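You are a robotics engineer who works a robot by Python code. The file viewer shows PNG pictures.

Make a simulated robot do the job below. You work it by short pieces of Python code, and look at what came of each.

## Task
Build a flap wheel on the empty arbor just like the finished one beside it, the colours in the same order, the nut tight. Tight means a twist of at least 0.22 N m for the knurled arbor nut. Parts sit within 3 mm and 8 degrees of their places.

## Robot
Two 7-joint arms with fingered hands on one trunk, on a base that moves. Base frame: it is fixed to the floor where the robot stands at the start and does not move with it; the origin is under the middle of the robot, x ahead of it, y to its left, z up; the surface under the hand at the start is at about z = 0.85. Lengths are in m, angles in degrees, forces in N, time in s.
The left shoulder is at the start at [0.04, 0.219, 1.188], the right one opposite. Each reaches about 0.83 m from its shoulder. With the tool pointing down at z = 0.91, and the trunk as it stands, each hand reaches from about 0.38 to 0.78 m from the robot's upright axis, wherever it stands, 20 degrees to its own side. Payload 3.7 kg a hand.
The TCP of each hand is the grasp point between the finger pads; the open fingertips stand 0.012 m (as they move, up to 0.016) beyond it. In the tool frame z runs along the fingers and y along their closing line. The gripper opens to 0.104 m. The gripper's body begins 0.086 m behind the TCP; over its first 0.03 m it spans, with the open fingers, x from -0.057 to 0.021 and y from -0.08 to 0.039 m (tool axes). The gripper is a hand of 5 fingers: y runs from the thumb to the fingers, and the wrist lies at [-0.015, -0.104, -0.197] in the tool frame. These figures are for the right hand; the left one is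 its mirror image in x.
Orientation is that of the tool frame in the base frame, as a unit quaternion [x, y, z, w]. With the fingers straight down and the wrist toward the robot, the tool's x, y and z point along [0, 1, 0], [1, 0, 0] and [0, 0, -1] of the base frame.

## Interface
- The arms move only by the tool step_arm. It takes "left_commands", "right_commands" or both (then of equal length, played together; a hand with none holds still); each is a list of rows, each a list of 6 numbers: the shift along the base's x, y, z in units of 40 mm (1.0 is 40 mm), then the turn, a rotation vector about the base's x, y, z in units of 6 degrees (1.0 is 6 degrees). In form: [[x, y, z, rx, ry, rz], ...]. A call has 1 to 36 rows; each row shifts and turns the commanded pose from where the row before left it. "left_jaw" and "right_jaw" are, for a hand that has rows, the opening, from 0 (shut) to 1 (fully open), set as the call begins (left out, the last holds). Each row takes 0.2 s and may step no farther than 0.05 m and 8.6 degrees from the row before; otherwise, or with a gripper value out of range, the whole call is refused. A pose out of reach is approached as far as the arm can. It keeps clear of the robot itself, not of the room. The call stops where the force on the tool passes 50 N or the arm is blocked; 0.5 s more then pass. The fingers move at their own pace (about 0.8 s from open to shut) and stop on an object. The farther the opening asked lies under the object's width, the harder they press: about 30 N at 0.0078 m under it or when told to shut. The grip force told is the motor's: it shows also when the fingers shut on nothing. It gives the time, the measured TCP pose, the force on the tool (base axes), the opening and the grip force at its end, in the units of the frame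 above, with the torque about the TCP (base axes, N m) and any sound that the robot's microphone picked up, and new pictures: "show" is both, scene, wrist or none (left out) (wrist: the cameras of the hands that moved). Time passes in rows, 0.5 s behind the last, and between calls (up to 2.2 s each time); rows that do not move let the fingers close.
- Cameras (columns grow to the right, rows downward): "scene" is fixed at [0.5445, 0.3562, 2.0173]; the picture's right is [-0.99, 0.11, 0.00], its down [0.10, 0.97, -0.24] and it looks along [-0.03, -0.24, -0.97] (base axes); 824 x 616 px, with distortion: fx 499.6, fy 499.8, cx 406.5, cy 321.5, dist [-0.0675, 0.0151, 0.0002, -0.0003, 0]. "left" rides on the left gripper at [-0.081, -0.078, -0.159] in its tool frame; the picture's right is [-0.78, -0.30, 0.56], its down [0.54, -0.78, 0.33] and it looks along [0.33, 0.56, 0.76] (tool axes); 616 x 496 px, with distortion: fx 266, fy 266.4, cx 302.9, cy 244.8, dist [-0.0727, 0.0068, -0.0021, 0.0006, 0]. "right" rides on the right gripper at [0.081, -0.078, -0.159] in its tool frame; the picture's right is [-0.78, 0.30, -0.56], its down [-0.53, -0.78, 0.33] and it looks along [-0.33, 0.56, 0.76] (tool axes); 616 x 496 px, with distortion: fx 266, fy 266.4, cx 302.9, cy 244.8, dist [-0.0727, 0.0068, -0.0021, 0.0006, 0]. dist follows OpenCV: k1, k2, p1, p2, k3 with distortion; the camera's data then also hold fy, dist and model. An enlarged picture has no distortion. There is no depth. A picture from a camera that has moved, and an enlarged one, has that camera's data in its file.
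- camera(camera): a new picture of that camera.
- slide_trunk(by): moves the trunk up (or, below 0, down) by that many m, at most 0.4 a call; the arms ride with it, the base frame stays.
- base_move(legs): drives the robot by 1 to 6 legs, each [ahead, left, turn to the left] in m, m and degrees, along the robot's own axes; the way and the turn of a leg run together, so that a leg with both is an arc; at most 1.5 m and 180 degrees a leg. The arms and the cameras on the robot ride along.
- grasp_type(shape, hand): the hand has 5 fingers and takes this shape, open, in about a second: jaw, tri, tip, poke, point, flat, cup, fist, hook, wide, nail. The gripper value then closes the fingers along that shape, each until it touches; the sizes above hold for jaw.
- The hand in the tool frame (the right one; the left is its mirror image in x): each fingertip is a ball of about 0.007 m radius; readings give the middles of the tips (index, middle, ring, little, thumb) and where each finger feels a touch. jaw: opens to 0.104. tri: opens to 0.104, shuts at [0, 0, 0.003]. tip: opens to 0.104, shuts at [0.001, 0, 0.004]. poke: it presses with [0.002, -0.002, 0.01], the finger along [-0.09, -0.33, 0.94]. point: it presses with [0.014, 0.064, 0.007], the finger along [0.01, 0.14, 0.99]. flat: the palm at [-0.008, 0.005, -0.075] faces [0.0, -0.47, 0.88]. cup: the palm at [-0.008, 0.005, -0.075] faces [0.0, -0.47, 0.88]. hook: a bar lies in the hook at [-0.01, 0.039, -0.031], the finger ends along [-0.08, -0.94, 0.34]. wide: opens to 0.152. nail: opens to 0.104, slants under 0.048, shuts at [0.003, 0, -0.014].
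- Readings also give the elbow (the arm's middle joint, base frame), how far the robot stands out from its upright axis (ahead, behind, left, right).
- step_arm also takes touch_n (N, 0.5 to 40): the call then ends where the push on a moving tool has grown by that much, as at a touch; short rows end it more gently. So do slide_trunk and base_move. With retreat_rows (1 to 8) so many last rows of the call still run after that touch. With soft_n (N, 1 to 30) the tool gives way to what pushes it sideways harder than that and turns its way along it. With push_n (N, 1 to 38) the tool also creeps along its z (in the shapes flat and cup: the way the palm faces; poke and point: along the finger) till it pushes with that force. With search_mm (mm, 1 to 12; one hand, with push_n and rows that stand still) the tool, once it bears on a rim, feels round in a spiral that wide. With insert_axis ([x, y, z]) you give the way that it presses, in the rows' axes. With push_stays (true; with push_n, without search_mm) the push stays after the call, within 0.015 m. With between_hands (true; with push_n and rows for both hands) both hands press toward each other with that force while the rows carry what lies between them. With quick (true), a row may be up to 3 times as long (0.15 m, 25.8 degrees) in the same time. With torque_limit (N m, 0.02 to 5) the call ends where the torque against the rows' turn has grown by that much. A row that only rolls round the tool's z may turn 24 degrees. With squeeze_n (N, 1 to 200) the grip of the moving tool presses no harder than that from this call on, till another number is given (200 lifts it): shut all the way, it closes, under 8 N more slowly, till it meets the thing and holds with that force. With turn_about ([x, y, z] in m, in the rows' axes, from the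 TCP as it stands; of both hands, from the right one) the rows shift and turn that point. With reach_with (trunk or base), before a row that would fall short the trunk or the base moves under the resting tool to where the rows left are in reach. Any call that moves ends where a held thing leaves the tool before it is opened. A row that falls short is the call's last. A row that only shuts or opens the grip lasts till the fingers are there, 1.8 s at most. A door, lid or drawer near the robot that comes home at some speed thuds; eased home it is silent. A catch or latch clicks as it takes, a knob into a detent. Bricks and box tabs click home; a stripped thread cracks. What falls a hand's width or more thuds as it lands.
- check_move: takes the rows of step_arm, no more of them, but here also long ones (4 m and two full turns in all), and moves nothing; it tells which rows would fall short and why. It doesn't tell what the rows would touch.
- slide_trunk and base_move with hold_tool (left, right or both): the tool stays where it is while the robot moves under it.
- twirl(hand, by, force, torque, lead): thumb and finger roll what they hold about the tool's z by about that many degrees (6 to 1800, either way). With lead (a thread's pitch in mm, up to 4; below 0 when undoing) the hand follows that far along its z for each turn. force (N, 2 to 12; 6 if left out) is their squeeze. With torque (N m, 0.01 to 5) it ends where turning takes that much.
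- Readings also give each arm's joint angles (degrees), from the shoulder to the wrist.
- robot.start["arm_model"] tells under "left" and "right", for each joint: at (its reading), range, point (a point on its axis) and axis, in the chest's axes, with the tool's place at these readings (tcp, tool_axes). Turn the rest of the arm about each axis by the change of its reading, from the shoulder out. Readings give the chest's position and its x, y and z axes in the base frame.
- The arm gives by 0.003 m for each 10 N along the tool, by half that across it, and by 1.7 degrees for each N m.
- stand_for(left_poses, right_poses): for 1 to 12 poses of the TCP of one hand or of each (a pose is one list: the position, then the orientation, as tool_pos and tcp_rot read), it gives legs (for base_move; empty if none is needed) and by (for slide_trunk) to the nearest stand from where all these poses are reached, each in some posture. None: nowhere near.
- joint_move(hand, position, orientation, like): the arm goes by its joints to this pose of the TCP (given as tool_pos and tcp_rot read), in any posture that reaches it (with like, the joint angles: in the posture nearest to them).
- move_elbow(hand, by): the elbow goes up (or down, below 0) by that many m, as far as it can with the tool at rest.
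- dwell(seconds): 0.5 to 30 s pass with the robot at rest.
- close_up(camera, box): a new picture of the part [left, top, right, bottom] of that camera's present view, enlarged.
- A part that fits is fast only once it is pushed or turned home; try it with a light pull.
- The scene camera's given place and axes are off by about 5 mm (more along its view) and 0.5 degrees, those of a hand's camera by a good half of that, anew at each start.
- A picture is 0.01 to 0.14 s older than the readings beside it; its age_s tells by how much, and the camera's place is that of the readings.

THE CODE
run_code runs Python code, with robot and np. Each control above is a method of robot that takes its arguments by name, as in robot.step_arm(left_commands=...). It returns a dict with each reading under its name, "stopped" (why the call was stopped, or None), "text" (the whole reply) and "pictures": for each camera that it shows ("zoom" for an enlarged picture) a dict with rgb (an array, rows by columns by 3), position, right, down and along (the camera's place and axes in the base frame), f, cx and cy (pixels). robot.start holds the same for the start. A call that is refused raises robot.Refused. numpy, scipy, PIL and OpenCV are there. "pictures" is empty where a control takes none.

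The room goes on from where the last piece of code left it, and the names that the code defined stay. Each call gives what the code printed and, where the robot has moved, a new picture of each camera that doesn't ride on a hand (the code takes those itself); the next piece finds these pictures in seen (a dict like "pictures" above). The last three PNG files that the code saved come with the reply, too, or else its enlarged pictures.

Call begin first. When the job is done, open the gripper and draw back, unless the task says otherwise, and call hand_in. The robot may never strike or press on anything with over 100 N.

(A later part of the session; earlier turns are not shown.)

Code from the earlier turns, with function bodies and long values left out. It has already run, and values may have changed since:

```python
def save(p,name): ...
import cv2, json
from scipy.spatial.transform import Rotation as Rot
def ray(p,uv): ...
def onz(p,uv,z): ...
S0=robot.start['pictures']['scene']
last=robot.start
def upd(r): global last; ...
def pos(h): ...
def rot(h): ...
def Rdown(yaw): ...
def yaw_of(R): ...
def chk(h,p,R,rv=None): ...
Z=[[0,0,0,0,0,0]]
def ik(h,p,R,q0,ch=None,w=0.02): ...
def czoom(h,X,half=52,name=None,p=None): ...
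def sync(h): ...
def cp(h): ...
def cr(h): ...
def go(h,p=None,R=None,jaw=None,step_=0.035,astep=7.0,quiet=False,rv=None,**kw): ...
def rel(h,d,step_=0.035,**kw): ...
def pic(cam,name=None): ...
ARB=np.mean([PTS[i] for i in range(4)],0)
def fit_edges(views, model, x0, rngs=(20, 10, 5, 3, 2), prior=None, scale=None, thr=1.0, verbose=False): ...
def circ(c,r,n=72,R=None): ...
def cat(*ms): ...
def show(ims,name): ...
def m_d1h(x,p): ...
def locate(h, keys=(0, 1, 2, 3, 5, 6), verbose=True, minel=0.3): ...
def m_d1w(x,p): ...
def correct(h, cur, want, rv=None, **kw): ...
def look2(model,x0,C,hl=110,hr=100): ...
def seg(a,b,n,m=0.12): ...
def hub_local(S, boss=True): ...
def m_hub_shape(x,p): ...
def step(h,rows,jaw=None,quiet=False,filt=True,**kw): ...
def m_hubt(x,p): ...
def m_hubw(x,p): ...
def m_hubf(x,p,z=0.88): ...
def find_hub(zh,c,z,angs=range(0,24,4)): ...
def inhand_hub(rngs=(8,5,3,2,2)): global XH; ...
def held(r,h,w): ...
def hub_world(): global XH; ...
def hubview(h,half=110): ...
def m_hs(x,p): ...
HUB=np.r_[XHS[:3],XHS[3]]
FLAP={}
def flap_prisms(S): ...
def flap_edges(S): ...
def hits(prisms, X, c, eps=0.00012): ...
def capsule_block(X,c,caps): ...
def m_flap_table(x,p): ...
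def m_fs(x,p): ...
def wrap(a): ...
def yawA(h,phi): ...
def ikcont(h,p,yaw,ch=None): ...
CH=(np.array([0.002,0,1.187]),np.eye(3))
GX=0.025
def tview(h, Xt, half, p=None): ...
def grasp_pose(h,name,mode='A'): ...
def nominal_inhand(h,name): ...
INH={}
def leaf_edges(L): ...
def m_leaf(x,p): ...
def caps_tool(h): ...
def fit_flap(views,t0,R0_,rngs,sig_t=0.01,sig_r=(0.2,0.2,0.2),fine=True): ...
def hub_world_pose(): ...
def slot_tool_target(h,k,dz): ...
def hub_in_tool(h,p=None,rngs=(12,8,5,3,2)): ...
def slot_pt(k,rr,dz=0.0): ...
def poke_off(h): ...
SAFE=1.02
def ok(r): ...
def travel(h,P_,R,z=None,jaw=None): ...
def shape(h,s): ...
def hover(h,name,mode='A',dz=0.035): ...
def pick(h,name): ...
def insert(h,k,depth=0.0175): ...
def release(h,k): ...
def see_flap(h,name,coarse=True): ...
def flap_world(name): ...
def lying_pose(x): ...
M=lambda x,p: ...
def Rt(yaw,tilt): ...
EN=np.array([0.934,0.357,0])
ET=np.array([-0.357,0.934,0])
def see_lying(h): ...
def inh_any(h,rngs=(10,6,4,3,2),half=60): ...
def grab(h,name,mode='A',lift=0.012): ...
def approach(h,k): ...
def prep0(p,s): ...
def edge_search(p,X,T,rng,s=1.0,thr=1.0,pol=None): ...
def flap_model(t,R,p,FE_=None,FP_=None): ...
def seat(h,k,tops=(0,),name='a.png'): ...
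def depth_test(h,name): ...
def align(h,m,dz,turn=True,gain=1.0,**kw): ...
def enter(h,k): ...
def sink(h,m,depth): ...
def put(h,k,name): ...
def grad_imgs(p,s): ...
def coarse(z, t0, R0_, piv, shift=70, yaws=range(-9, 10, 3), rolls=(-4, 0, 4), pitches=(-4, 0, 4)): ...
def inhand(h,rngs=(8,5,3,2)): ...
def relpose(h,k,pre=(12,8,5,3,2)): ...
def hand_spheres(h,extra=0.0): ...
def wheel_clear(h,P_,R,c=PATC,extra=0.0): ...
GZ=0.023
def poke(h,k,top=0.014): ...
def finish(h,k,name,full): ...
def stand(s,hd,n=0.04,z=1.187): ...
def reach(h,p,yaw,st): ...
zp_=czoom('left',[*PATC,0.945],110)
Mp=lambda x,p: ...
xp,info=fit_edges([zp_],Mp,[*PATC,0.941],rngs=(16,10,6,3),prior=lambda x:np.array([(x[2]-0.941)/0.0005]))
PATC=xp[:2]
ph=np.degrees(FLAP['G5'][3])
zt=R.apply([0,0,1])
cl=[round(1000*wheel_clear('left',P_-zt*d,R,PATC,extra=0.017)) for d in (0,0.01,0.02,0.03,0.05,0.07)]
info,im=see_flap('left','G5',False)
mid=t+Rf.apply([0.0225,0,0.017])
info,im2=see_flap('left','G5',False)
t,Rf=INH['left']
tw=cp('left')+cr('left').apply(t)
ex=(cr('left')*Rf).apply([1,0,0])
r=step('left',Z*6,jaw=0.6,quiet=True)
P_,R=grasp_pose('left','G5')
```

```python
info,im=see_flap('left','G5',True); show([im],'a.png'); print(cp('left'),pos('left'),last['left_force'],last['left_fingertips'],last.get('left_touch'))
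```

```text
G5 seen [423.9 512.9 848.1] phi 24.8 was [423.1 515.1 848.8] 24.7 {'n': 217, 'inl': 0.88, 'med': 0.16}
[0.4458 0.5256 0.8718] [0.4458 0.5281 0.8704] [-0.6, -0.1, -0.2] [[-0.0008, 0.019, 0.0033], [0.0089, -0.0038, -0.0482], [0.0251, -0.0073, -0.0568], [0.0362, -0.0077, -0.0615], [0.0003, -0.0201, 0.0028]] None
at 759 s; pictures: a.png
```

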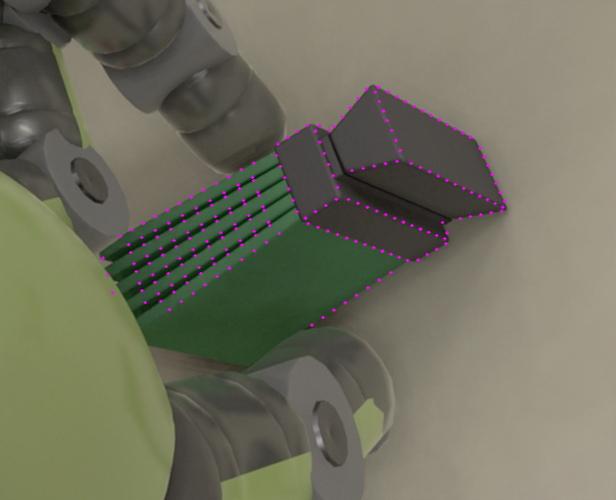

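```python
def clasp(h,name,mode='A',lift=0.012):
    for it in range(2):
        info,im0=see_flap(h,name,True); assert info['inl']>0.55
        P2,R2=grasp_pose(h,name,mode); d=P2-cp(h)
        if abs(cr(h).inv().apply(d)[1])>0.001 or np.linalg.norm(d)>0.0015: go(h,P2,R2,quiet=True,filt=False)
        else: break
    r=step(h,Z*8,jaw=0.0,squeeze_n=10,quiet=True); INH[h]=nominal_inhand(h,name)
    ft=np.array(r[h+'_fingertips']); gap=ft[0,1]-ft[4,1]; print('  gap',round(gap,4)); assert 0.017<gap<0.027,gap
    ok(rel(h,[0,0,lift],step_=0.006,quiet=True))
    info,im=inhand(h); assert info['inl']>0.55
    t,R=INH[h]; z0=R.inv().apply(-t)
    upd(robot.dwell(seconds=3)); info,im=inhand(h); show([im0,im],'b.png'); t,R=INH[h]; z1=R.inv().apply(-t); print()
    assert info['inl']>0.55 and z1[2]<0.0256 and z1[2]-z0[2]<0.0008
def grab(h,name,mode='A',lift=0.012):
    P_,R=grasp_pose(h,name,mode)
    ok(go(h,P_+[0,0,0.02],R,quiet=True,jaw=0.26,filt=False))
    ok(go(h,P_,R,step_=0.005,quiet=True,filt=False,touch_n=3)); clasp(h,name,mode,lift)
clasp('left','G5'); put('left',4,'G5')
```

```text
G5 seen [424.  512.9 848.1] phi 24.8 was [423.9 512.9 848.1] 24.8 {'n': 217, 'inl': 0.87, 'med': 0.18}
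G5 seen [424.  514.2 848.1] phi 25.0 was [424.  512.9 848.1] 24.8 {'n': 201, 'inl': 0.88, 'med': 0.17}
  gap 0.0212
in hand: tcp at [24.1  1.1 22. ] turn [ 1.9  0.3 -1.8] 0.81 | in hand: tcp at [24.1  1.2 22.1] turn [ 1.9  0.4 -1.8] 0.82 | 
in hand: tcp at [24.2  1.4 22.7] turn [ 2.9  1.  -1.2] 0.8 | root [ 0.87  0.33 10.49] turn [1.1 0.6 0.5] hub 10.1 1.0
in hand: tcp at [24.1  1.5 22.9] turn [ 2.9  1.1 -1.3] 0.81 | root [-0.15  0.62  3.03] turn [-0.1  0.1 -0.1] hub 10.0 1.0
in hand: tcp at [24.2  1.4 22.7] turn [ 2.8  1.  -1.3] 0.83 | root [-0.11  0.48  3.22] turn [-0.2  0.  -0.1] hub 10.0 1.0
in hand: tcp at [24.1  1.5 22.8] turn [ 2.9  1.1 -1.3] 0.84 | root [ 0.27 -1.    1.96] turn [-0.2  0.1 -0.2] hub 10.1 0.99
in hand: tcp at [24.2  1.5 22.8] turn [ 2.9  1.1 -1.1] 0.82 | root [ 0.59 -0.3   1.77] turn [-0.1  0.1  0. ] hub 10.0 0.99
in hand: tcp at [24.5  1.3 22.6] turn [2.9 1.1 0.3] 0.84 | root [-0.57 -0.39  2.68] turn [-0.2  0.2  1.5] hub 10.0 0.99
in hand: tcp at [24.4  1.4 22.7] turn [2.9 1.3 0.2] 0.87 | root [ 0.11 -0.17  2.54] turn [-0.1  0.3 -0. ] hub 9.9 1.0
in hand: tcp at [24.7  1.2 22.4] turn [2.6 1.1 0.7] 0.78 | root [-0.54 -0.44 -5.02] turn [-0.4  0.1  0.4] hub 10.0 0.99
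t=781.3 left pos [0.5188 0.21   0.9411] yaw 15.8 z [ 0.047  0.032 -0.998] F [0.6, 0.5, -0.4] M [-0.02, 0.01, 0.01] w 0.0097 ff 9.8 stop: None
  tip [-0.0014  0.0006  0.0037] [44.4 -1.8  6.4] True
  seat: root top [ 1.35 -0.19 -0.46] turn [0.  5.7 0.3] {'n': 192, 'inl': 0.96, 'med': 0.18} hub 10.0
at 795 s; pictures: scene, b.png, a.png
```

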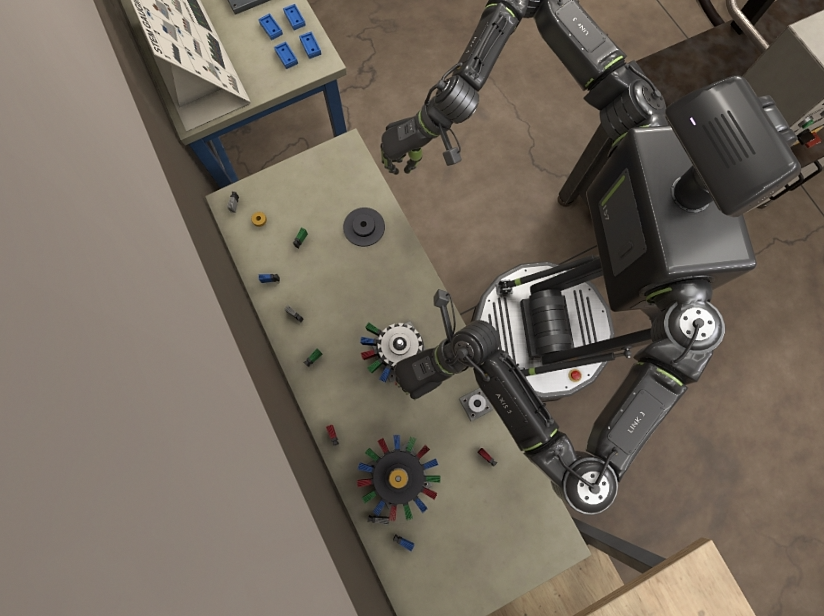

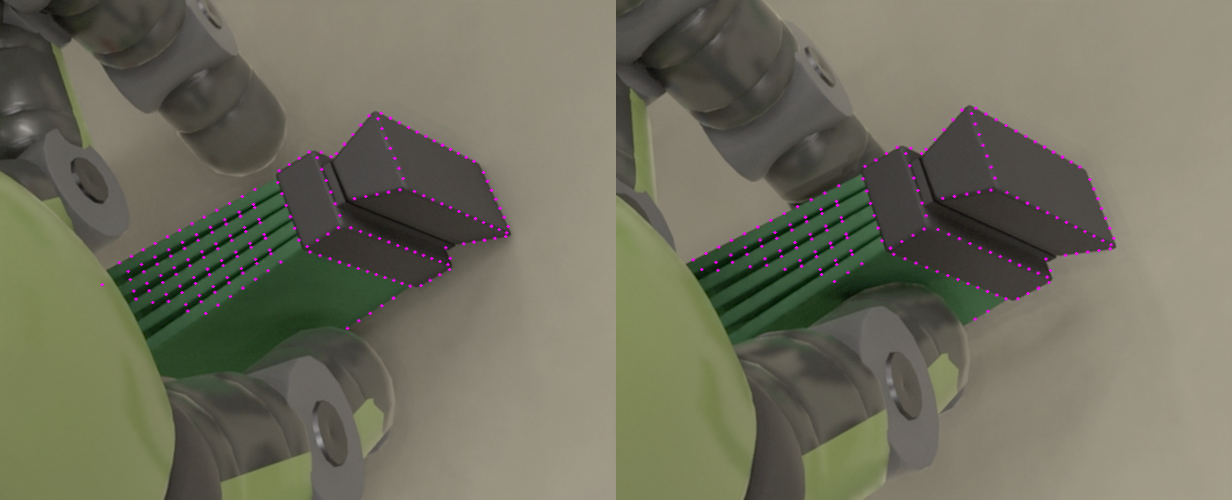

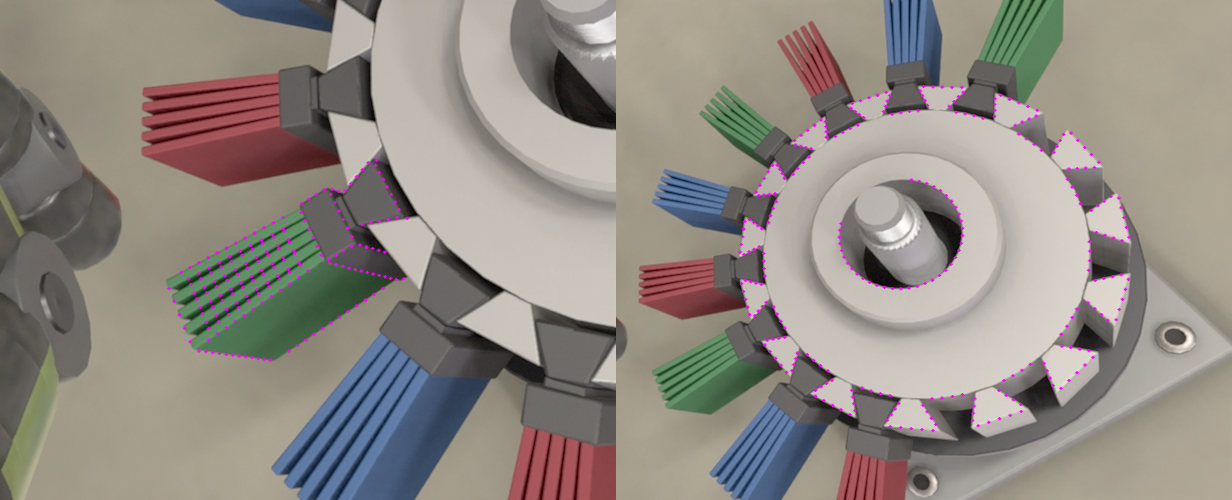

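```python
def hub_turn(h,by,y0):
    if cp(h)[2]<SAFE-0.004: ok(go(h,[*cp(h)[:2],SAFE],None,quiet=True))
    shape(h,'tri'); INH[h]=None
    travel(h,[ARB[0],ARB[1],SAFE],Rdown(y0),jaw=0.65)
    ok(go(h,[ARB[0],ARB[1],0.975],Rdown(y0),quiet=True,step_=0.01))
    t,Rh,info,im=hub_in_tool(h); print(t*1000,info); assert info['inl']>0.5
    ok(rel(h,cr(h).apply(t-[0,0.0005,0.0135]),step_=0.004,touch_n=4,filt=False))
    r=step(h,Z*9,jaw=0.0,squeeze_n=10); print(r.get(h+'_touch'))
    r=go(h,None,Rdown(y0+by),astep=3,torque_limit=0.6,filt=False)
    turned=yaw_of(rot(h))-y0; HUB[3]+=np.radians(turned)
    step(h,Z*5,jaw=0.65,quiet=True)
    ok(rel(h,[0,0,0.045],step_=0.008,touch_n=5,quiet=True))
    t,Rh,info,im=hub_in_tool(h,None,(20,12,8,5,3,2)); ex=(cr(h)*Rh).apply([1,0,0]); print('turned',turned,'hub',np.degrees(np.arctan2(ex[1],ex[0])),info); show([im],'a.png')
    if info['inl']>0.6: HUB[3]=np.arctan2(ex[1],ex[0])
hub_turn('left',64,-50)
```

```text
[ 0.1642  0.6531 39.8402] {'n': 235, 'inl': 0.98, 'med': 0.22}
t=802.4 left pos [0.5378 0.1456 0.9468] yaw -50.0 z [ 0.004  0.001 -1.   ] F [-0.2, -1.0, -0.4] M [-0.01, -0.01, 0.04] w 0.0675 ff 0.1 stop: None
t=804.9 left pos [0.5382 0.1453 0.9472] yaw -49.8 z [ 0.007 -0.002 -1.   ] F [1.1, -0.8, 1.5] M [-0.07, -0.03, 0.03] w 0.0396 ff 10.5 stop: None
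[[-0.0086, 0.0246, 0.0059], [0.0054, 0.0227, 0.0039], None, None, [-0.0007, -0.0236, 0.0027]]
t=809.6 left pos [0.5377 0.1452 0.9471] yaw 13.8 z [-0.001 -0.002 -1.   ] F [0.4, 0.9, -0.1] M [0.03, -0.03, -0.09] w 0.0374 ff 9.7 stop: None
turned 63.80777362568833 hub 70.51215921475146 {'n': 250, 'inl': 0.99, 'med': 0.21}
at 814 s; pictures: scene, a.png
```

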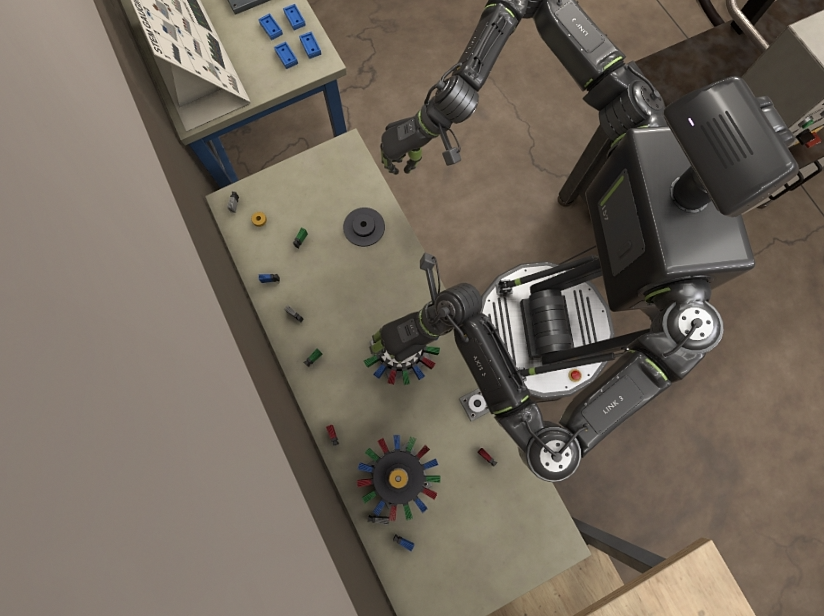

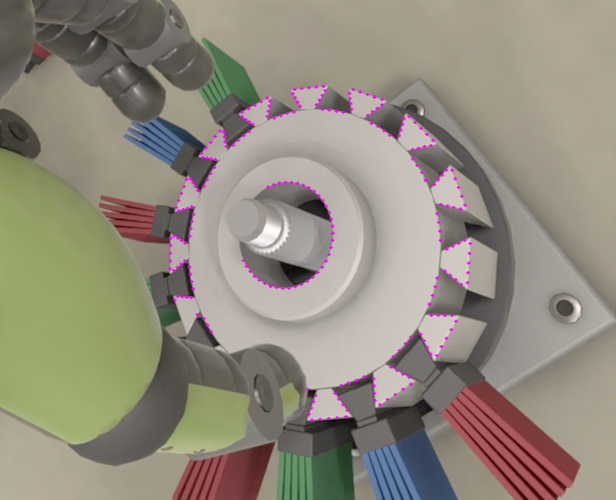

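```python
print(reach('left',slot_pt(11,0.066,0.02),yawA('left',np.degrees(HUB[3])+264),(CH,0)))
pick('left','R3'); print(last['left_elbow'],last['left_joint angles']); put('left',12,'R3')
```

```text
-1
R3 seen [353.3 422.1 849.3] phi -49.0 was [357.  424.1 850. ] -47.5 {'n': 228, 'inl': 0.86, 'med': 0.25}
R3 seen [353.5 423.  848.8] phi -49.1 was [353.3 422.1 849.3] -49.0 {'n': 216, 'inl': 0.84, 'med': 0.29}
  gap 0.0204
in hand: tcp at [25.4  1.1 23.6] turn [ 0.   0.6 -1. ] 0.8 | in hand: tcp at [25.8  0.7 22.8] turn [-0.4  0.3 -1.2] 0.75 | 
[0.1769, 0.5051, 1.1512] [74.8, 67.5, -88.7, 79.7, 116.1, -99.2, -127.5]
in hand: tcp at [25.9  1.6 22.5] turn [ 1.9  0.9 -2. ] 0.81 | root [ 0.83  0.94 11.54] turn [ 2.3  0.7 -1.1] hub 70.7 1.0
in hand: tcp at [25.9  1.6 22.5] turn [ 1.9  1.1 -3. ] 0.79 | root [0.09 1.05 1.56] turn [ 0.3  0.2 -0.8] hub 70.5 0.99
in hand: tcp at [25.9  1.6 22.5] turn [ 1.9  1.1 -3.1] 0.8 | root [-0.62 -0.18  2.44] turn [ 0.3  0.2 -0.9] hub 70.5 1.0
in hand: tcp at [25.9  1.6 22.4] turn [ 2.  1. -3.] 0.81 | root [0.07 0.78 2.35] turn [ 0.3  0.2 -0.8] hub 70.5 0.99
in hand: tcp at [26.   1.6 22.5] turn [ 1.9  1.1 -2.9] 0.8 | root [-0.07  0.53  2.27] turn [ 0.3  0.2 -0.7] hub 70.5 1.0
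in hand: tcp at [26.4  1.5 22.6] turn [ 1.7  1.3 -1.1] 0.79 | root [-0.52 -0.37  2.2 ] turn [0.1 0.4 1.1] hub 70.5 1.0
in hand: tcp at [26.3  1.6 22.7] turn [ 1.8  1.4 -1. ] 0.78 | root [-0.5  -1.63  2.52] turn [-0.4  0.1  0.1] hub 70.4 1.0
in hand: tcp at [26.4  1.5 22.6] turn [ 1.6  1.5 -0.6] 0.75 | root [-0.01 -0.19 -5.66] turn [-0.6  0.3  0.6] hub 70.3 1.0
t=846.7 left pos [0.6074 0.1436 0.9414] yaw -90.4 z [ 0.02  -0.04  -0.999] F [-0.3, 0.6, -0.6] M [0.02, 0.02, -0.04] w 0.0063 ff 10.5 stop: None
  tip [-0.0019  0.001   0.0037] [47.1  0.   7.9] True
  seat: root top [ 1.5  -0.42 -0.9 ] turn [-0.5  4.8  0.2] {'n': 191, 'inl': 0.94, 'med': 0.15} hub 70.7
at 861 s; pictures: scene, b.png, a.png
```

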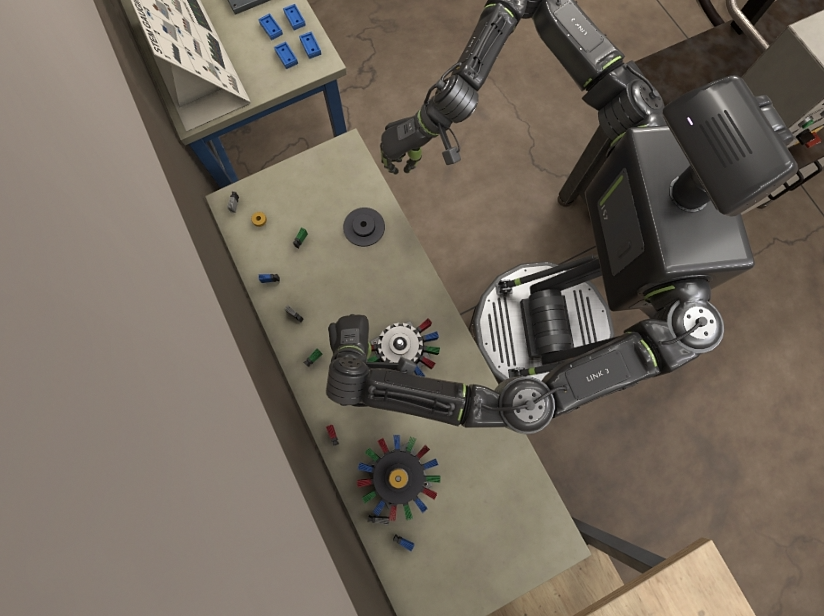

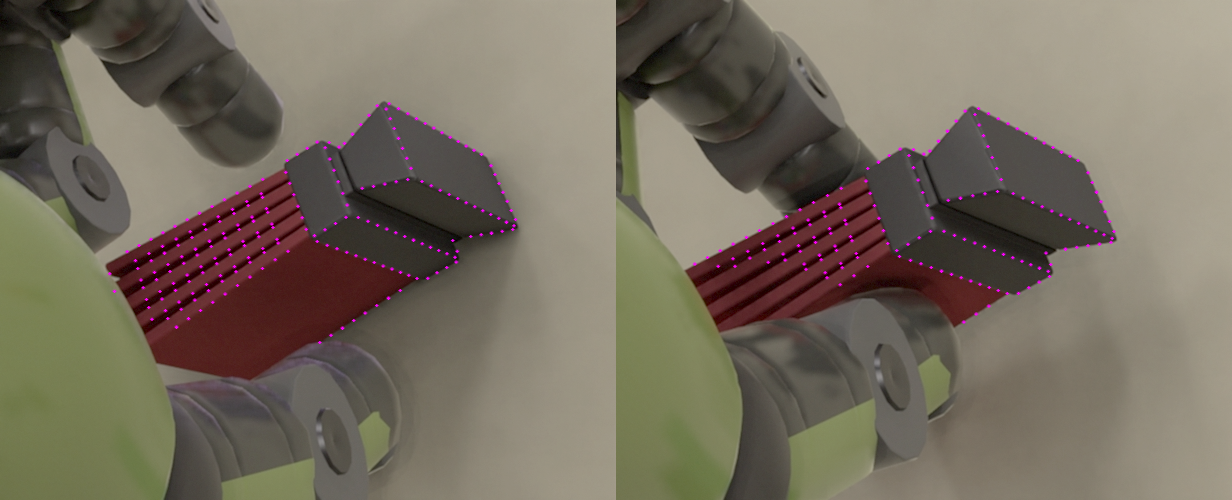

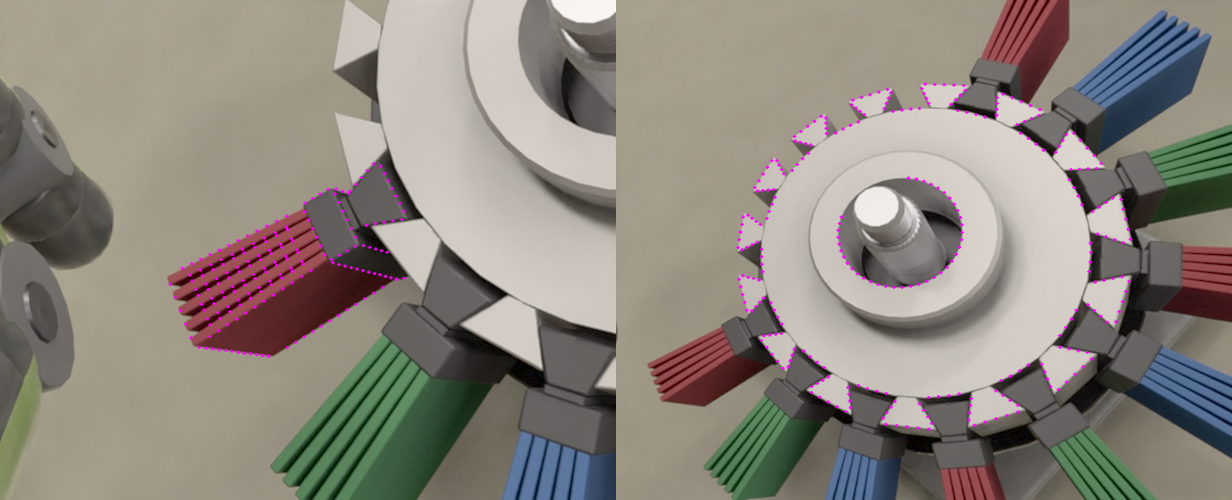

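```python
hub_turn('left',14,-40)
print(reach('left',slot_pt(11,0.066,0.02),yawA('left',np.degrees(HUB[3])+264),(CH,0)))
P_,R=grasp_pose('left','B5'); print(min(wheel_clear('left',P_+[0,0,dz],R,PATC,0.005) for dz in (0,0.02,0.04)))
hover('left','B5',dz=0.045)
P_,R=grasp_pose('left','B5'); print(min(wheel_clear('left',P_+[0,0,dz],R,PATC,0.002) for dz in (0,0.02,0.04))); pic('left','c.png');
```

```text
[-0.5755  0.9853 38.2754] {'n': 234, 'inl': 0.99, 'med': 0.2}
t=868.1 left pos [0.5364 0.1449 0.9495] yaw -39.8 z [-0.003 -0.004 -1.   ] F [-0.3, -1.1, -0.6] M [-0.01, 0.01, 0.02] w 0.0692 ff 0.1 stop: None
t=871.1 left pos [0.5367 0.1447 0.9496] yaw -39.8 z [-0.    -0.004 -1.   ] F [2.4, -1.3, 0.0] M [0.0, 0.0, 0.01] w 0.0392 ff 9.2 stop: None
[[-0.0088, 0.0228, 0.0035], [0.0071, 0.0218, 0.0039], None, None, [-0.0012, -0.024, 0.0031]]
t=872.6 left pos [0.5368 0.1447 0.9497] yaw -26.2 z [-0.002 -0.001 -1.   ] F [0.5, -0.5, 0.5] M [0.04, 0.0, -0.03] w 0.0369 ff 9.6 stop: None
turned 13.755581548678016 hub 83.68358334848226 {'n': 248, 'inl': 0.99, 'med': 0.2}
23
0.012613538455798247
B5 seen [592.2 554.6 848.5] phi 146.2 was [594.1 553.6 850. ] 144.3 {'n': 207, 'inl': 0.86, 'med': 0.23}
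0.012570769758603193
at 885 s; pictures: scene, a.png, b.png, c.png
```

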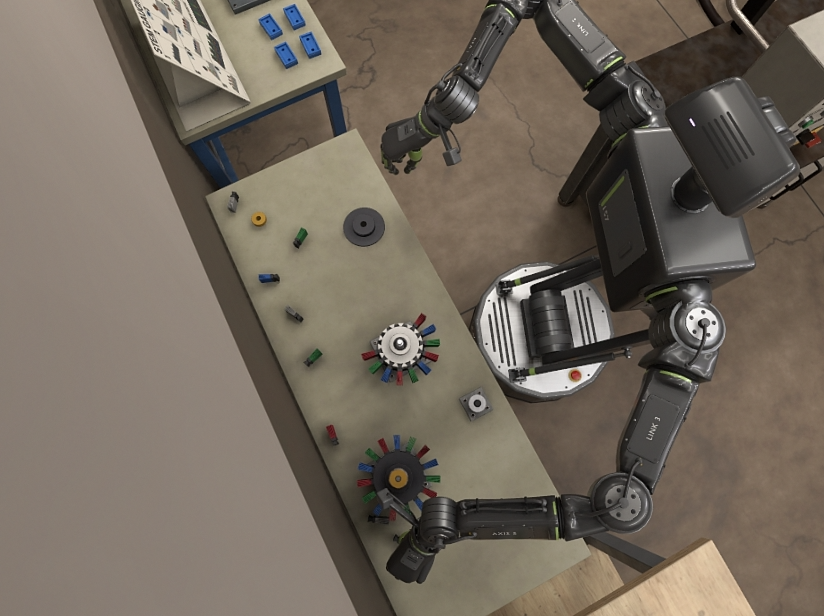

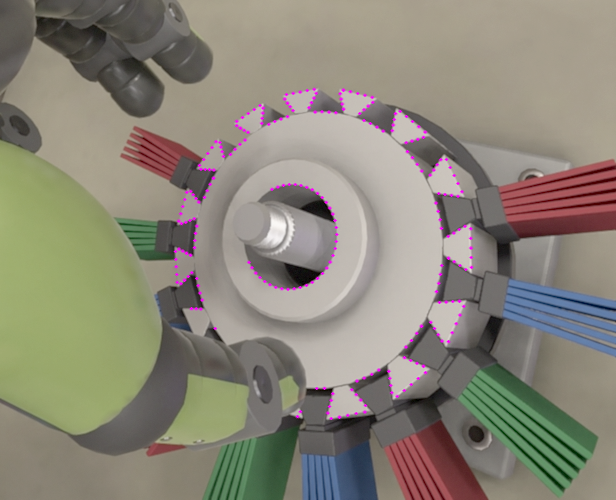

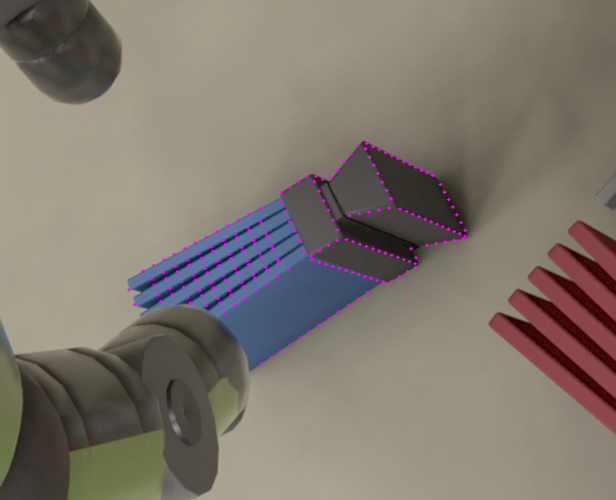

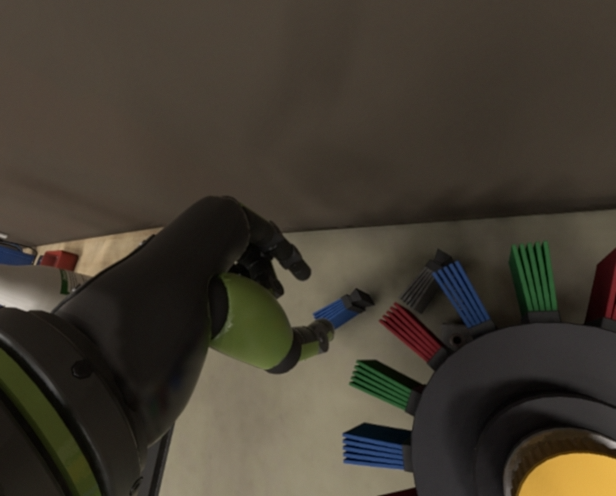

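```python
P_,R=grasp_pose('left','B5'); ok(go('left',P_+[0,0,0.02],R,step_=0.005,touch_n=3,jaw=0.26,quiet=True))
grab('left','B5'); ok(rel('left',[0,0,0.06],step_=0.01,touch_n=4,quiet=True)); put('left',11,'B5')
```

```text
B5 seen [592.5 555.3 848.5] phi 146.1 was [592.2 554.6 848.5] 146.2 {'n': 209, 'inl': 0.78, 'med': 0.26}
  gap 0.0209
in hand: tcp at [23.9 -0.3 25.5] turn [ 0.7  2.3 -3.7] 0.73 | in hand: tcp at [24.4  0.2 25.6] turn [1.4 2.9 2.6] 0.73 | 
in hand: tcp at [24.6 -0.7 24.1] turn [2.1 2.1 0. ] 0.81 | root [ 0.92  3.72 12.75] turn [ 0.6 -0.8 -2.5] hub 83.6 0.98
in hand: tcp at [24.6 -0.7 24. ] turn [ 2.   2.1 -0.1] 0.8 | root [ 0.23 -0.53  3.72] turn [ 0.1 -0.1  0.1] hub 83.3 0.99
in hand: tcp at [24.6 -0.7 24. ] turn [ 2.   2.1 -0.2] 0.81 | root [-0.08  0.29  1.25] turn [ 0.  -0.1 -0. ] hub 83.4 1.0
in hand: tcp at [24.8 -1.3 23.5] turn [0.6 2.3 3.1] 0.71 | root [-0.4  -0.64 -5.59] turn [-1.5  0.2  3.2] hub 83.4 1.0
t=912.4 left pos [0.6029 0.1307 0.9433] yaw -102.4 z [ 0.03  -0.041 -0.999] F [1.3, -1.2, 0.5] M [-0.03, 0.0, -0.01] w 0.0061 ff 9.4 stop: None
  tip [-0.0025  0.0007  0.0031] [46.7 -0.1  8.2] True
  seat: root top [ 1.33 -0.36 -1.19] turn [-0.3  2.6  0.6] {'n': 193, 'inl': 0.91, 'med': 0.15} hub 84.4
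at 926 s; pictures: scene, b.png, a.png
```

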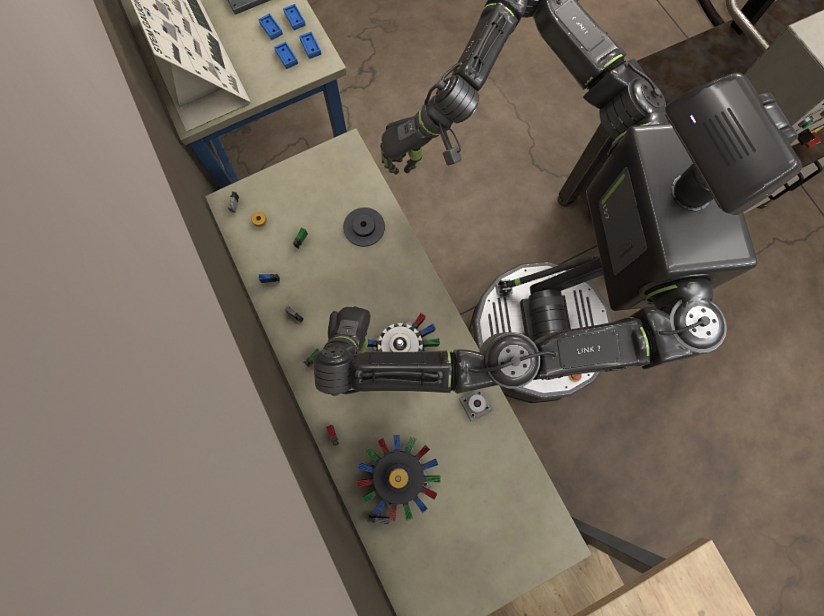

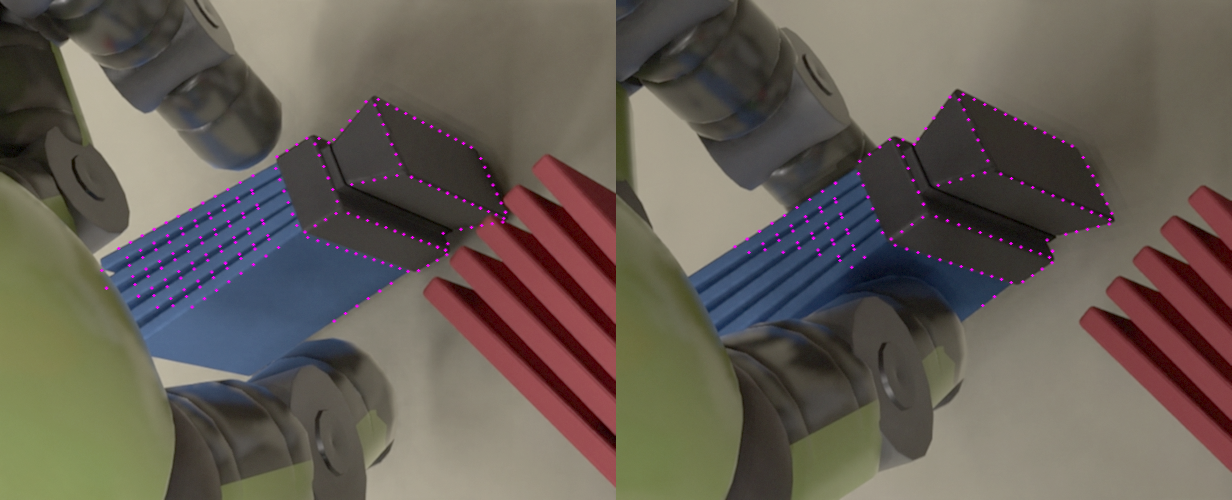

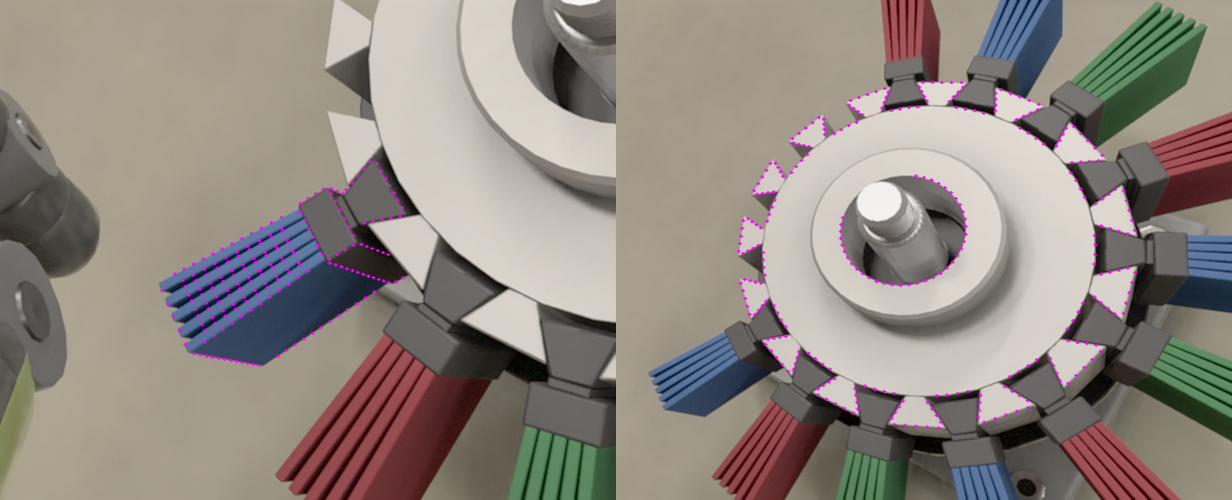

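```python
travel('left',[0.42,0.28,1.10],Rdown(-10),z=1.05)
sync('right'); go('right',[0.48,-0.25,1.10],Rdown(0),quiet=True)
r=upd(robot.base_move(legs=[[0.08,-0.10,0],[0,0,48]])); print(r['stopped'],r['robot x, y, heading'],r['chest position'],r['stands out'])
sync('left'); sync('right'); print(pos('left'),pos('right'),yaw_of(rot('right')))
x_,p_=locate('right'); save(p_,'a.png')
```

```text
None [0.0811, -0.0983, 47.7] [0.0815, -0.1001, 1.1916] [0.525, 0.323, 0.59, 0.56]
[0.1574 0.3977 1.0993] [0.5898 0.0874 1.1007] 47.653375584904474
locate right [0] [ 0.65 -0.36  0.16] [-0.03 -0.06 -0.01]
at 937 s; pictures: scene, a.png
```

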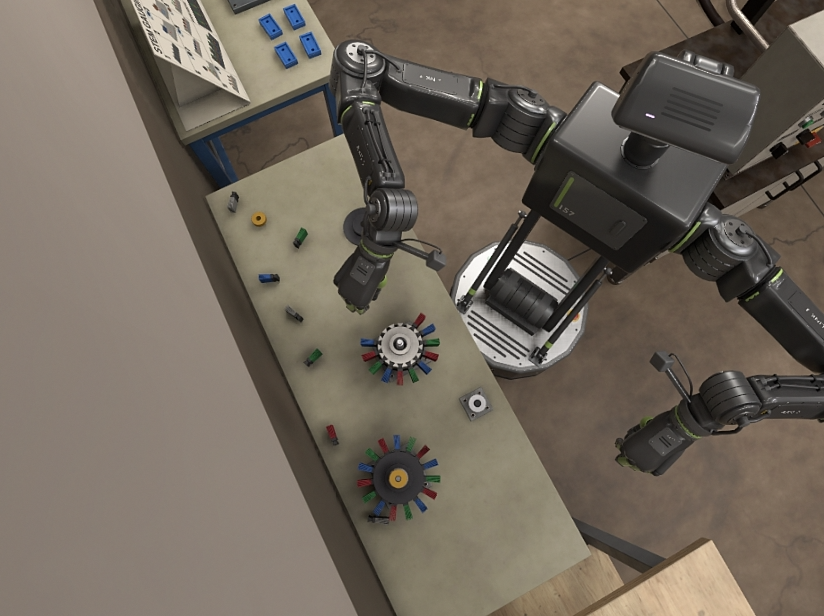

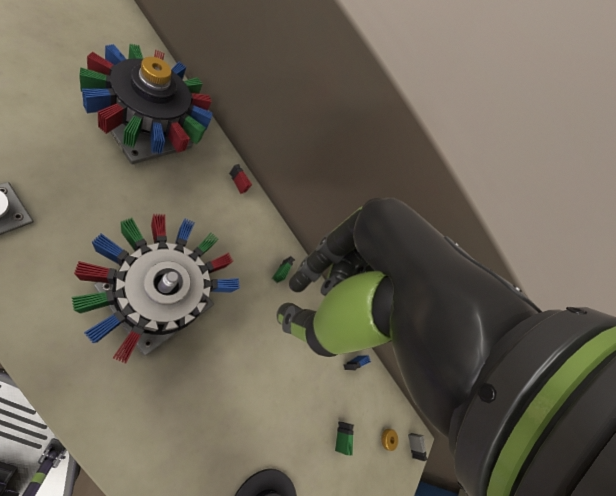

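```python
def line_pts(p,rows,u_guess,w=14):
    g=cv2.GaussianBlur(p['rgb'].astype(np.float32).mean(2),(0,0),1.5); out=[]
    for v,u in zip(rows,u_guess):
        a=int(u-w); d=np.abs(np.diff(g[v,a:a+2*w])); out.append((a+d.argmax()+0.5,v))
    return np.array(out)
rs=np.arange(40,600,60); A=line_pts(S0,rs,105+rs*253/616); rr_=np.arange(10,260,30); B=line_pts(p_,rr_,338+rr_*0.72,20)
print(A.round(0).tolist(),B.round(0).tolist())
def plane(p,uv):
    v=ray(p,uv); n=np.linalg.svd(v)[2][-1]; print('res',np.abs(v@n).max()); return n,n@p['position']
n1,d1=plane(S0,A); n2,d2=plane(p_,B); dirn=np.cross(n1,n2); dirn/=np.linalg.norm(dirn)
X0=np.linalg.solve(np.array([n1,n2,ET]),[d1,d2,0]); print('dado line dir',dirn,'EN',X0@EN,'z',X0[2])
print('table back edge',onz(p_,[(200,95),(300,240),(420,420)],0.849)@EN)
for k in ('G1','B1','G3','R2'):
    P_,R=grasp_pose('right',k); s=hand_spheres('right',0.004); X=R.apply(s[:,:3])+P_; d=X@EN+s[:,3]; print(k,round(d.max(),3),s[d.argmax()],'pattern',round(wheel_clear('right',P_,R,PATC,0.004),3),'own',round(wheel_clear('right',P_,R,ARB[:2],0.004),3))
```

```text
[[110.0, 40.0], [134.0, 100.0], [158.0, 160.0], [184.0, 220.0], [208.0, 280.0], [234.0, 340.0], [260.0, 400.0], [288.0, 460.0], [314.0, 520.0], [342.0, 580.0]] [[344.0, 10.0], [366.0, 40.0], [386.0, 70.0], [406.0, 100.0], [426.0, 130.0], [444.0, 160.0], [464.0, 190.0], [482.0, 220.0], [498.0, 250.0]]
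res 0.0005404705343825007
res 0.0010212643410923983
dado line dir [ 0.3588 -0.9334  0.0018] EN 0.8269812765021058 z 1.1525111066478697
table back edge [0.8235 0.8283 0.8234]
G1 0.692 [ 0.081 -0.078 -0.165  0.028] pattern 0.398 own 0.186
B1 0.825 [-0.045  0.032 -0.05   0.009] pattern 0.428 own 0.249
G3 0.815 [ 0.081 -0.078 -0.165  0.028] pattern 0.152 own 0.056
R2 0.823 [ 0.003   0.037  -0.033   0.0085] pattern 0.044 own 0.087
at 937 s; pictures: none, as the robot has not moved
```

```python
LEAN={}
def grasp_pose(h,name,mode='A'):
    t,R=flap_world(name); y=yawA(h,np.degrees(FLAP[name][3]))
    if mode=='B': y=wrap(y+180)
    a,b=LEAN.get(name,(0,0)); Rt_=Rdown(y)*Rot.from_euler('yx',[a,b],degrees=True)
    return t+R.apply([GX,0,GZ-0.0035])-Rt_.apply([0,0,0.0035]),Rt_
def wall(h,P_,R,extra=0.002):
    s=hand_spheres(h,extra); X=R.apply(s[:,:3])+P_; return 0.827-(X@EN+s[:,3]).max()
for k,opts in dict(B1=[(0,0),(-12,0),(-18,0),(12,0)],R2=[(0,0),(0,5),(0,-5),(0,8),(0,-8)],G3=[(0,0),(6,0),(-6,0)]).items():
    for o in opts:
        LEAN[k]=o; P_,R=grasp_pose('right',k); print(k,o,round(wall('right',P_,R)*1000),ik('right',P_,R,[70,30,-75,90,50,-65,40])[1:])
LEAN={}
shape('right','tip'); pick('right','G1'); put('right',7,'G1')
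```

```text
B1 (0, 0) 2 (np.float64(0.0007108933967315516), np.float64(35.970442011046295))
B1 (-12, 0) 12 (np.float64(0.00016920201923303668), np.float64(53.462184309810056))
B1 (-18, 0) 18 (np.float64(0.0011086044213608661), np.float64(61.18966095736216))
B1 (12, 0) -12 (np.float64(1.610223557523343), np.float64(5.762775721273838))
R2 (0, 0) 5 (np.float64(0.3386330376209041), np.float64(6.369115490375998))
R2 (0, 5) 1 (np.float64(1.3694736844325468), np.float64(5.772544018983331))
R2 (0, -5) 9 (np.float64(0.004710195658054064), np.float64(22.977794651061764))
R2 (0, 8) -3 (np.float64(2.0251115124213217), np.float64(5.6895627356541185))
R2 (0, -8) 11 (np.float64(0.0020246111084583278), np.float64(28.01788681894447))
G3 (0, 0) 12 (np.float64(0.005315383565411403), np.float64(15.615787022749487))
G3 (6, 0) 29 (np.float64(0.003006556808478567), np.float64(11.89479657193759))
G3 (-6, 0) -4 (np.float64(0.008853483026592805), np.float64(16.573082793095285))
G1 seen [ 772.1 -144.9  847.7] phi -122.1 was [ 768.1 -142.6  850. ] -121.9 {'n': 229, 'inl': 0.89, 'med': 0.16}
G1 seen [ 772.1 -144.8  846.8] phi -121.8 was [ 772.1 -144.9  847.7] -122.1 {'n': 211, 'inl': 0.85, 'med': 0.19}
  gap 0.021
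in hand: tcp at [24.7  1.3 24.5] turn [-2.1  0.   4.1] 0.82 | in hand: tcp at [25.   1.5 24.3] turn [-1.5 -0.   2.7] 0.82 | 
in hand: tcp at [25.6  1.7 23.9] turn [-1.6 -0.4  2. ] 0.85 | root [-0.68 -0.24 12.92] turn [-0.2 -0.4 -0.9] hub 84.4 0.99
in hand: tcp at [25.3  1.6 23.7] turn [-1.9 -0.6  3.7] 0.83 | root [ 0.49 -0.17  1.46] turn [-0.5 -0.6  0.9] hub 84.4 0.99
in hand: tcp at [25.3  1.6 23.8] turn [-1.9 -0.6  3.8] 0.83 | root [-0.09  0.19  1.66] turn [-0.1 -0.1  0.4] hub 84.1 0.99
in hand: tcp at [25.4  1.6 23.7] turn [-2.1 -0.4  2.8] 0.78 | root [-0.89  0.55 -3.26] turn [-0.3  0.3 -0.8] hub 84.3 0.99
t=964.8 right pos [0.518  0.0808 0.942 ] yaw -21.4 z [ 0.033  0.001 -0.999] F [0.0, -0.4, 0.0] M [0.01, -0.04, 0.0] w 0.0054 ff 9.7 stop: None
  tip [0.0015 0.0008 0.0027] [45.1  0.5  8.1] True
  seat: root top [ 1.12  0.14 -0.5 ] turn [-0.3  3.2 -0.5] {'n': 191, 'inl': 0.94, 'med': 0.11} hub 83.8
at 979 s; pictures: scene, b.png, a.png
```

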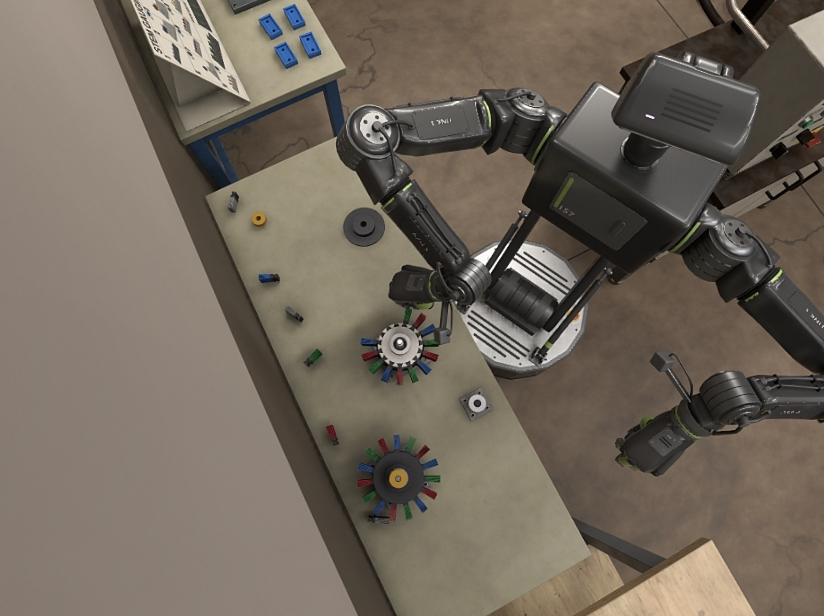

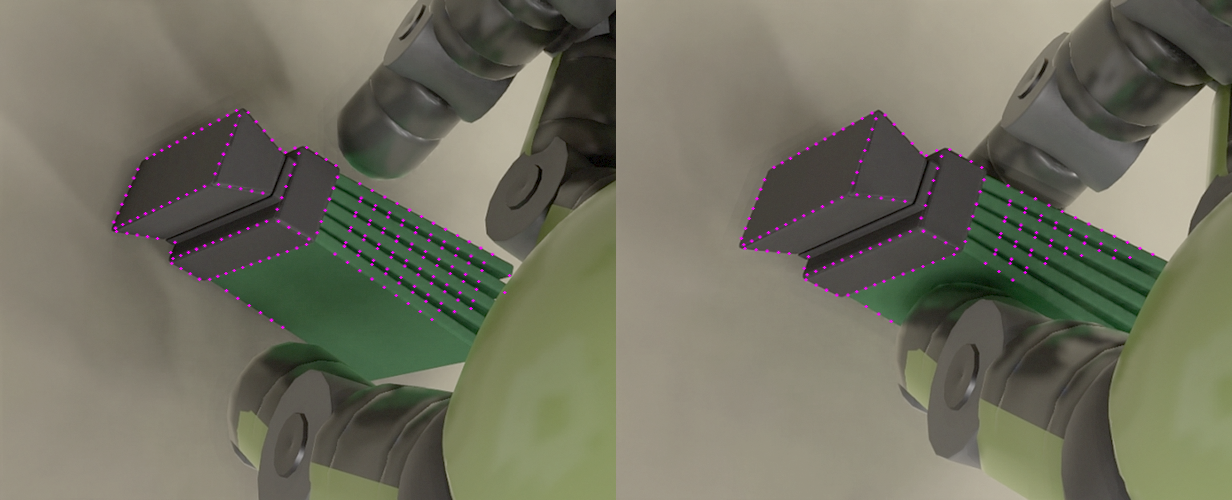

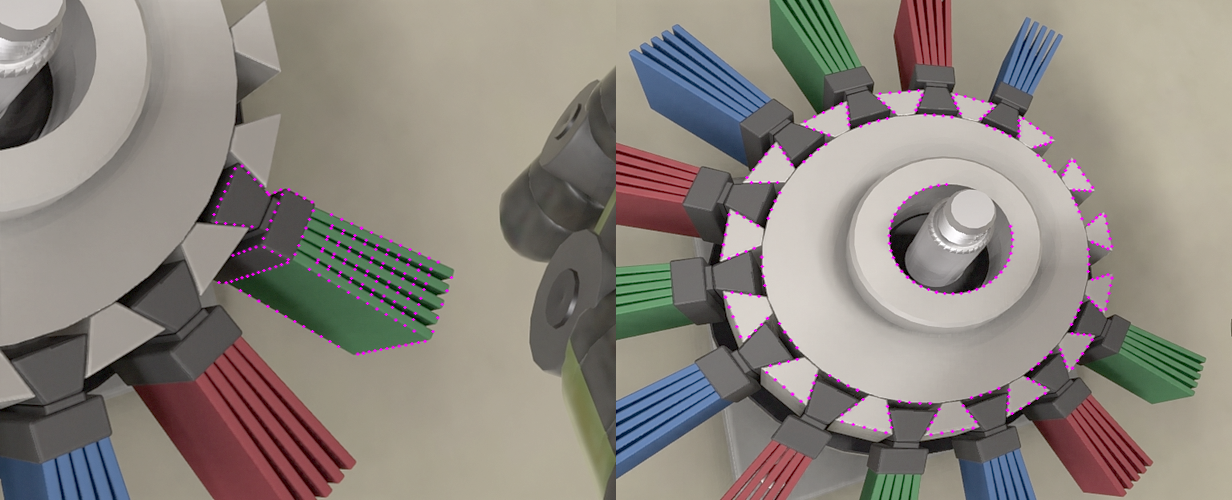

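```python
def path_wall(h,p0,Ra,p1,Rb,extra=0.003):
    rv=(Rb*Ra.inv()).as_rotvec()
    return min(wall(h,p0+(p1-p0)*t,Rot.from_rotvec(rv*t)*Ra,extra) for t in np.linspace(0,1,12))
def travel(h,P_,R,z=None,jaw=None):
    z=z or SAFE
    if cp(h)[2]<z-0.004: ok(go(h,[*cp(h)[:2],z],None,quiet=True,step_=0.025))
    y0,y1=yaw_of(cr(h)),yaw_of(R); dy=y1-y0
    tgt=np.array([P_[0],P_[1],max(z,P_[2])]); n=max(1,int(np.ceil(abs(dy)/120))); p0=cp(h)
    for i in range(1,n+1):
        Ri=R if i==n else Rdown(y0+dy*i/n); pi=p0+(tgt-p0)*i/n
        t=chk(h,pi,Ri); assert t.startswith('every'),t
        w=path_wall(h,cp(h),cr(h),pi,Ri); assert w>0.004,w
        ok(go(h,pi,Ri,jaw=jaw,quiet=True))
LEAN=dict(B1=(-14,0),G3=(5,0),R2=(0,-7))
hover('right','B1'); P_,R=grasp_pose('right','B1'); print('wall',wall('right',P_,R)); assert wall('right',P_,R)>0.005
grab('right','B1'); ok(rel('right',-EN*0.02+[0,0,0.04],step_=0.01,quiet=True)); put('right',8,'B1')
```

```text
B1 seen [819.5 -65.3 847.8] phi -2.6 was [815.6 -62.4 850. ] -5.1 {'n': 225, 'inl': 0.94, 'med': 0.18}
wall 0.01203871080916008
B1 seen [820.8 -65.1 848.6] phi -2.7 was [819.5 -65.3 847.8] -2.6 {'n': 207, 'inl': 0.89, 'med': 0.25}
  gap 0.0215
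in hand: tcp at [23.9  0.2 21.2] turn [-4.1 14.   4.2] 0.87 | in hand: tcp at [24.5  0.4 21.4] turn [-3.1 14.4 -0.2] 0.84 | 
Traceback (most recent call last):
  File "code80", line 34, in put
    approach(h,k); m=enter(h,k); sink(h,m,0.029 if full else 0.0165); return finish(h,k,name,full)
    ~~~~~~~~^^^^^
  File "code77", line 3, in approach
    P_,R=slot_tool_target(h,k,0.012); travel(h,P_,R)
                                      ~~~~~~^^^^^^^^
  File "code106", line 7, in travel
    if cp(h)[2]<z-0.004: ok(go(h,[*cp(h)[:2],z],None,quiet=True,step_=0.025))
                         ~~^^^^^^^^^^^^^^^^^^^^^^^^^^^^^^^^^^^^^^^^^^^^^^^^^^
  File "code62", line 3, in ok
    def ok(r): assert not r['stopped'],r['stopped']; return r
                      ^^^^^^^^^^^^^^^^
AssertionError: stopped in row 4 (right hand): the held thing left the tool; the commanded pose is now the measured one
at 1000 s; pictures: scene, b.png
```

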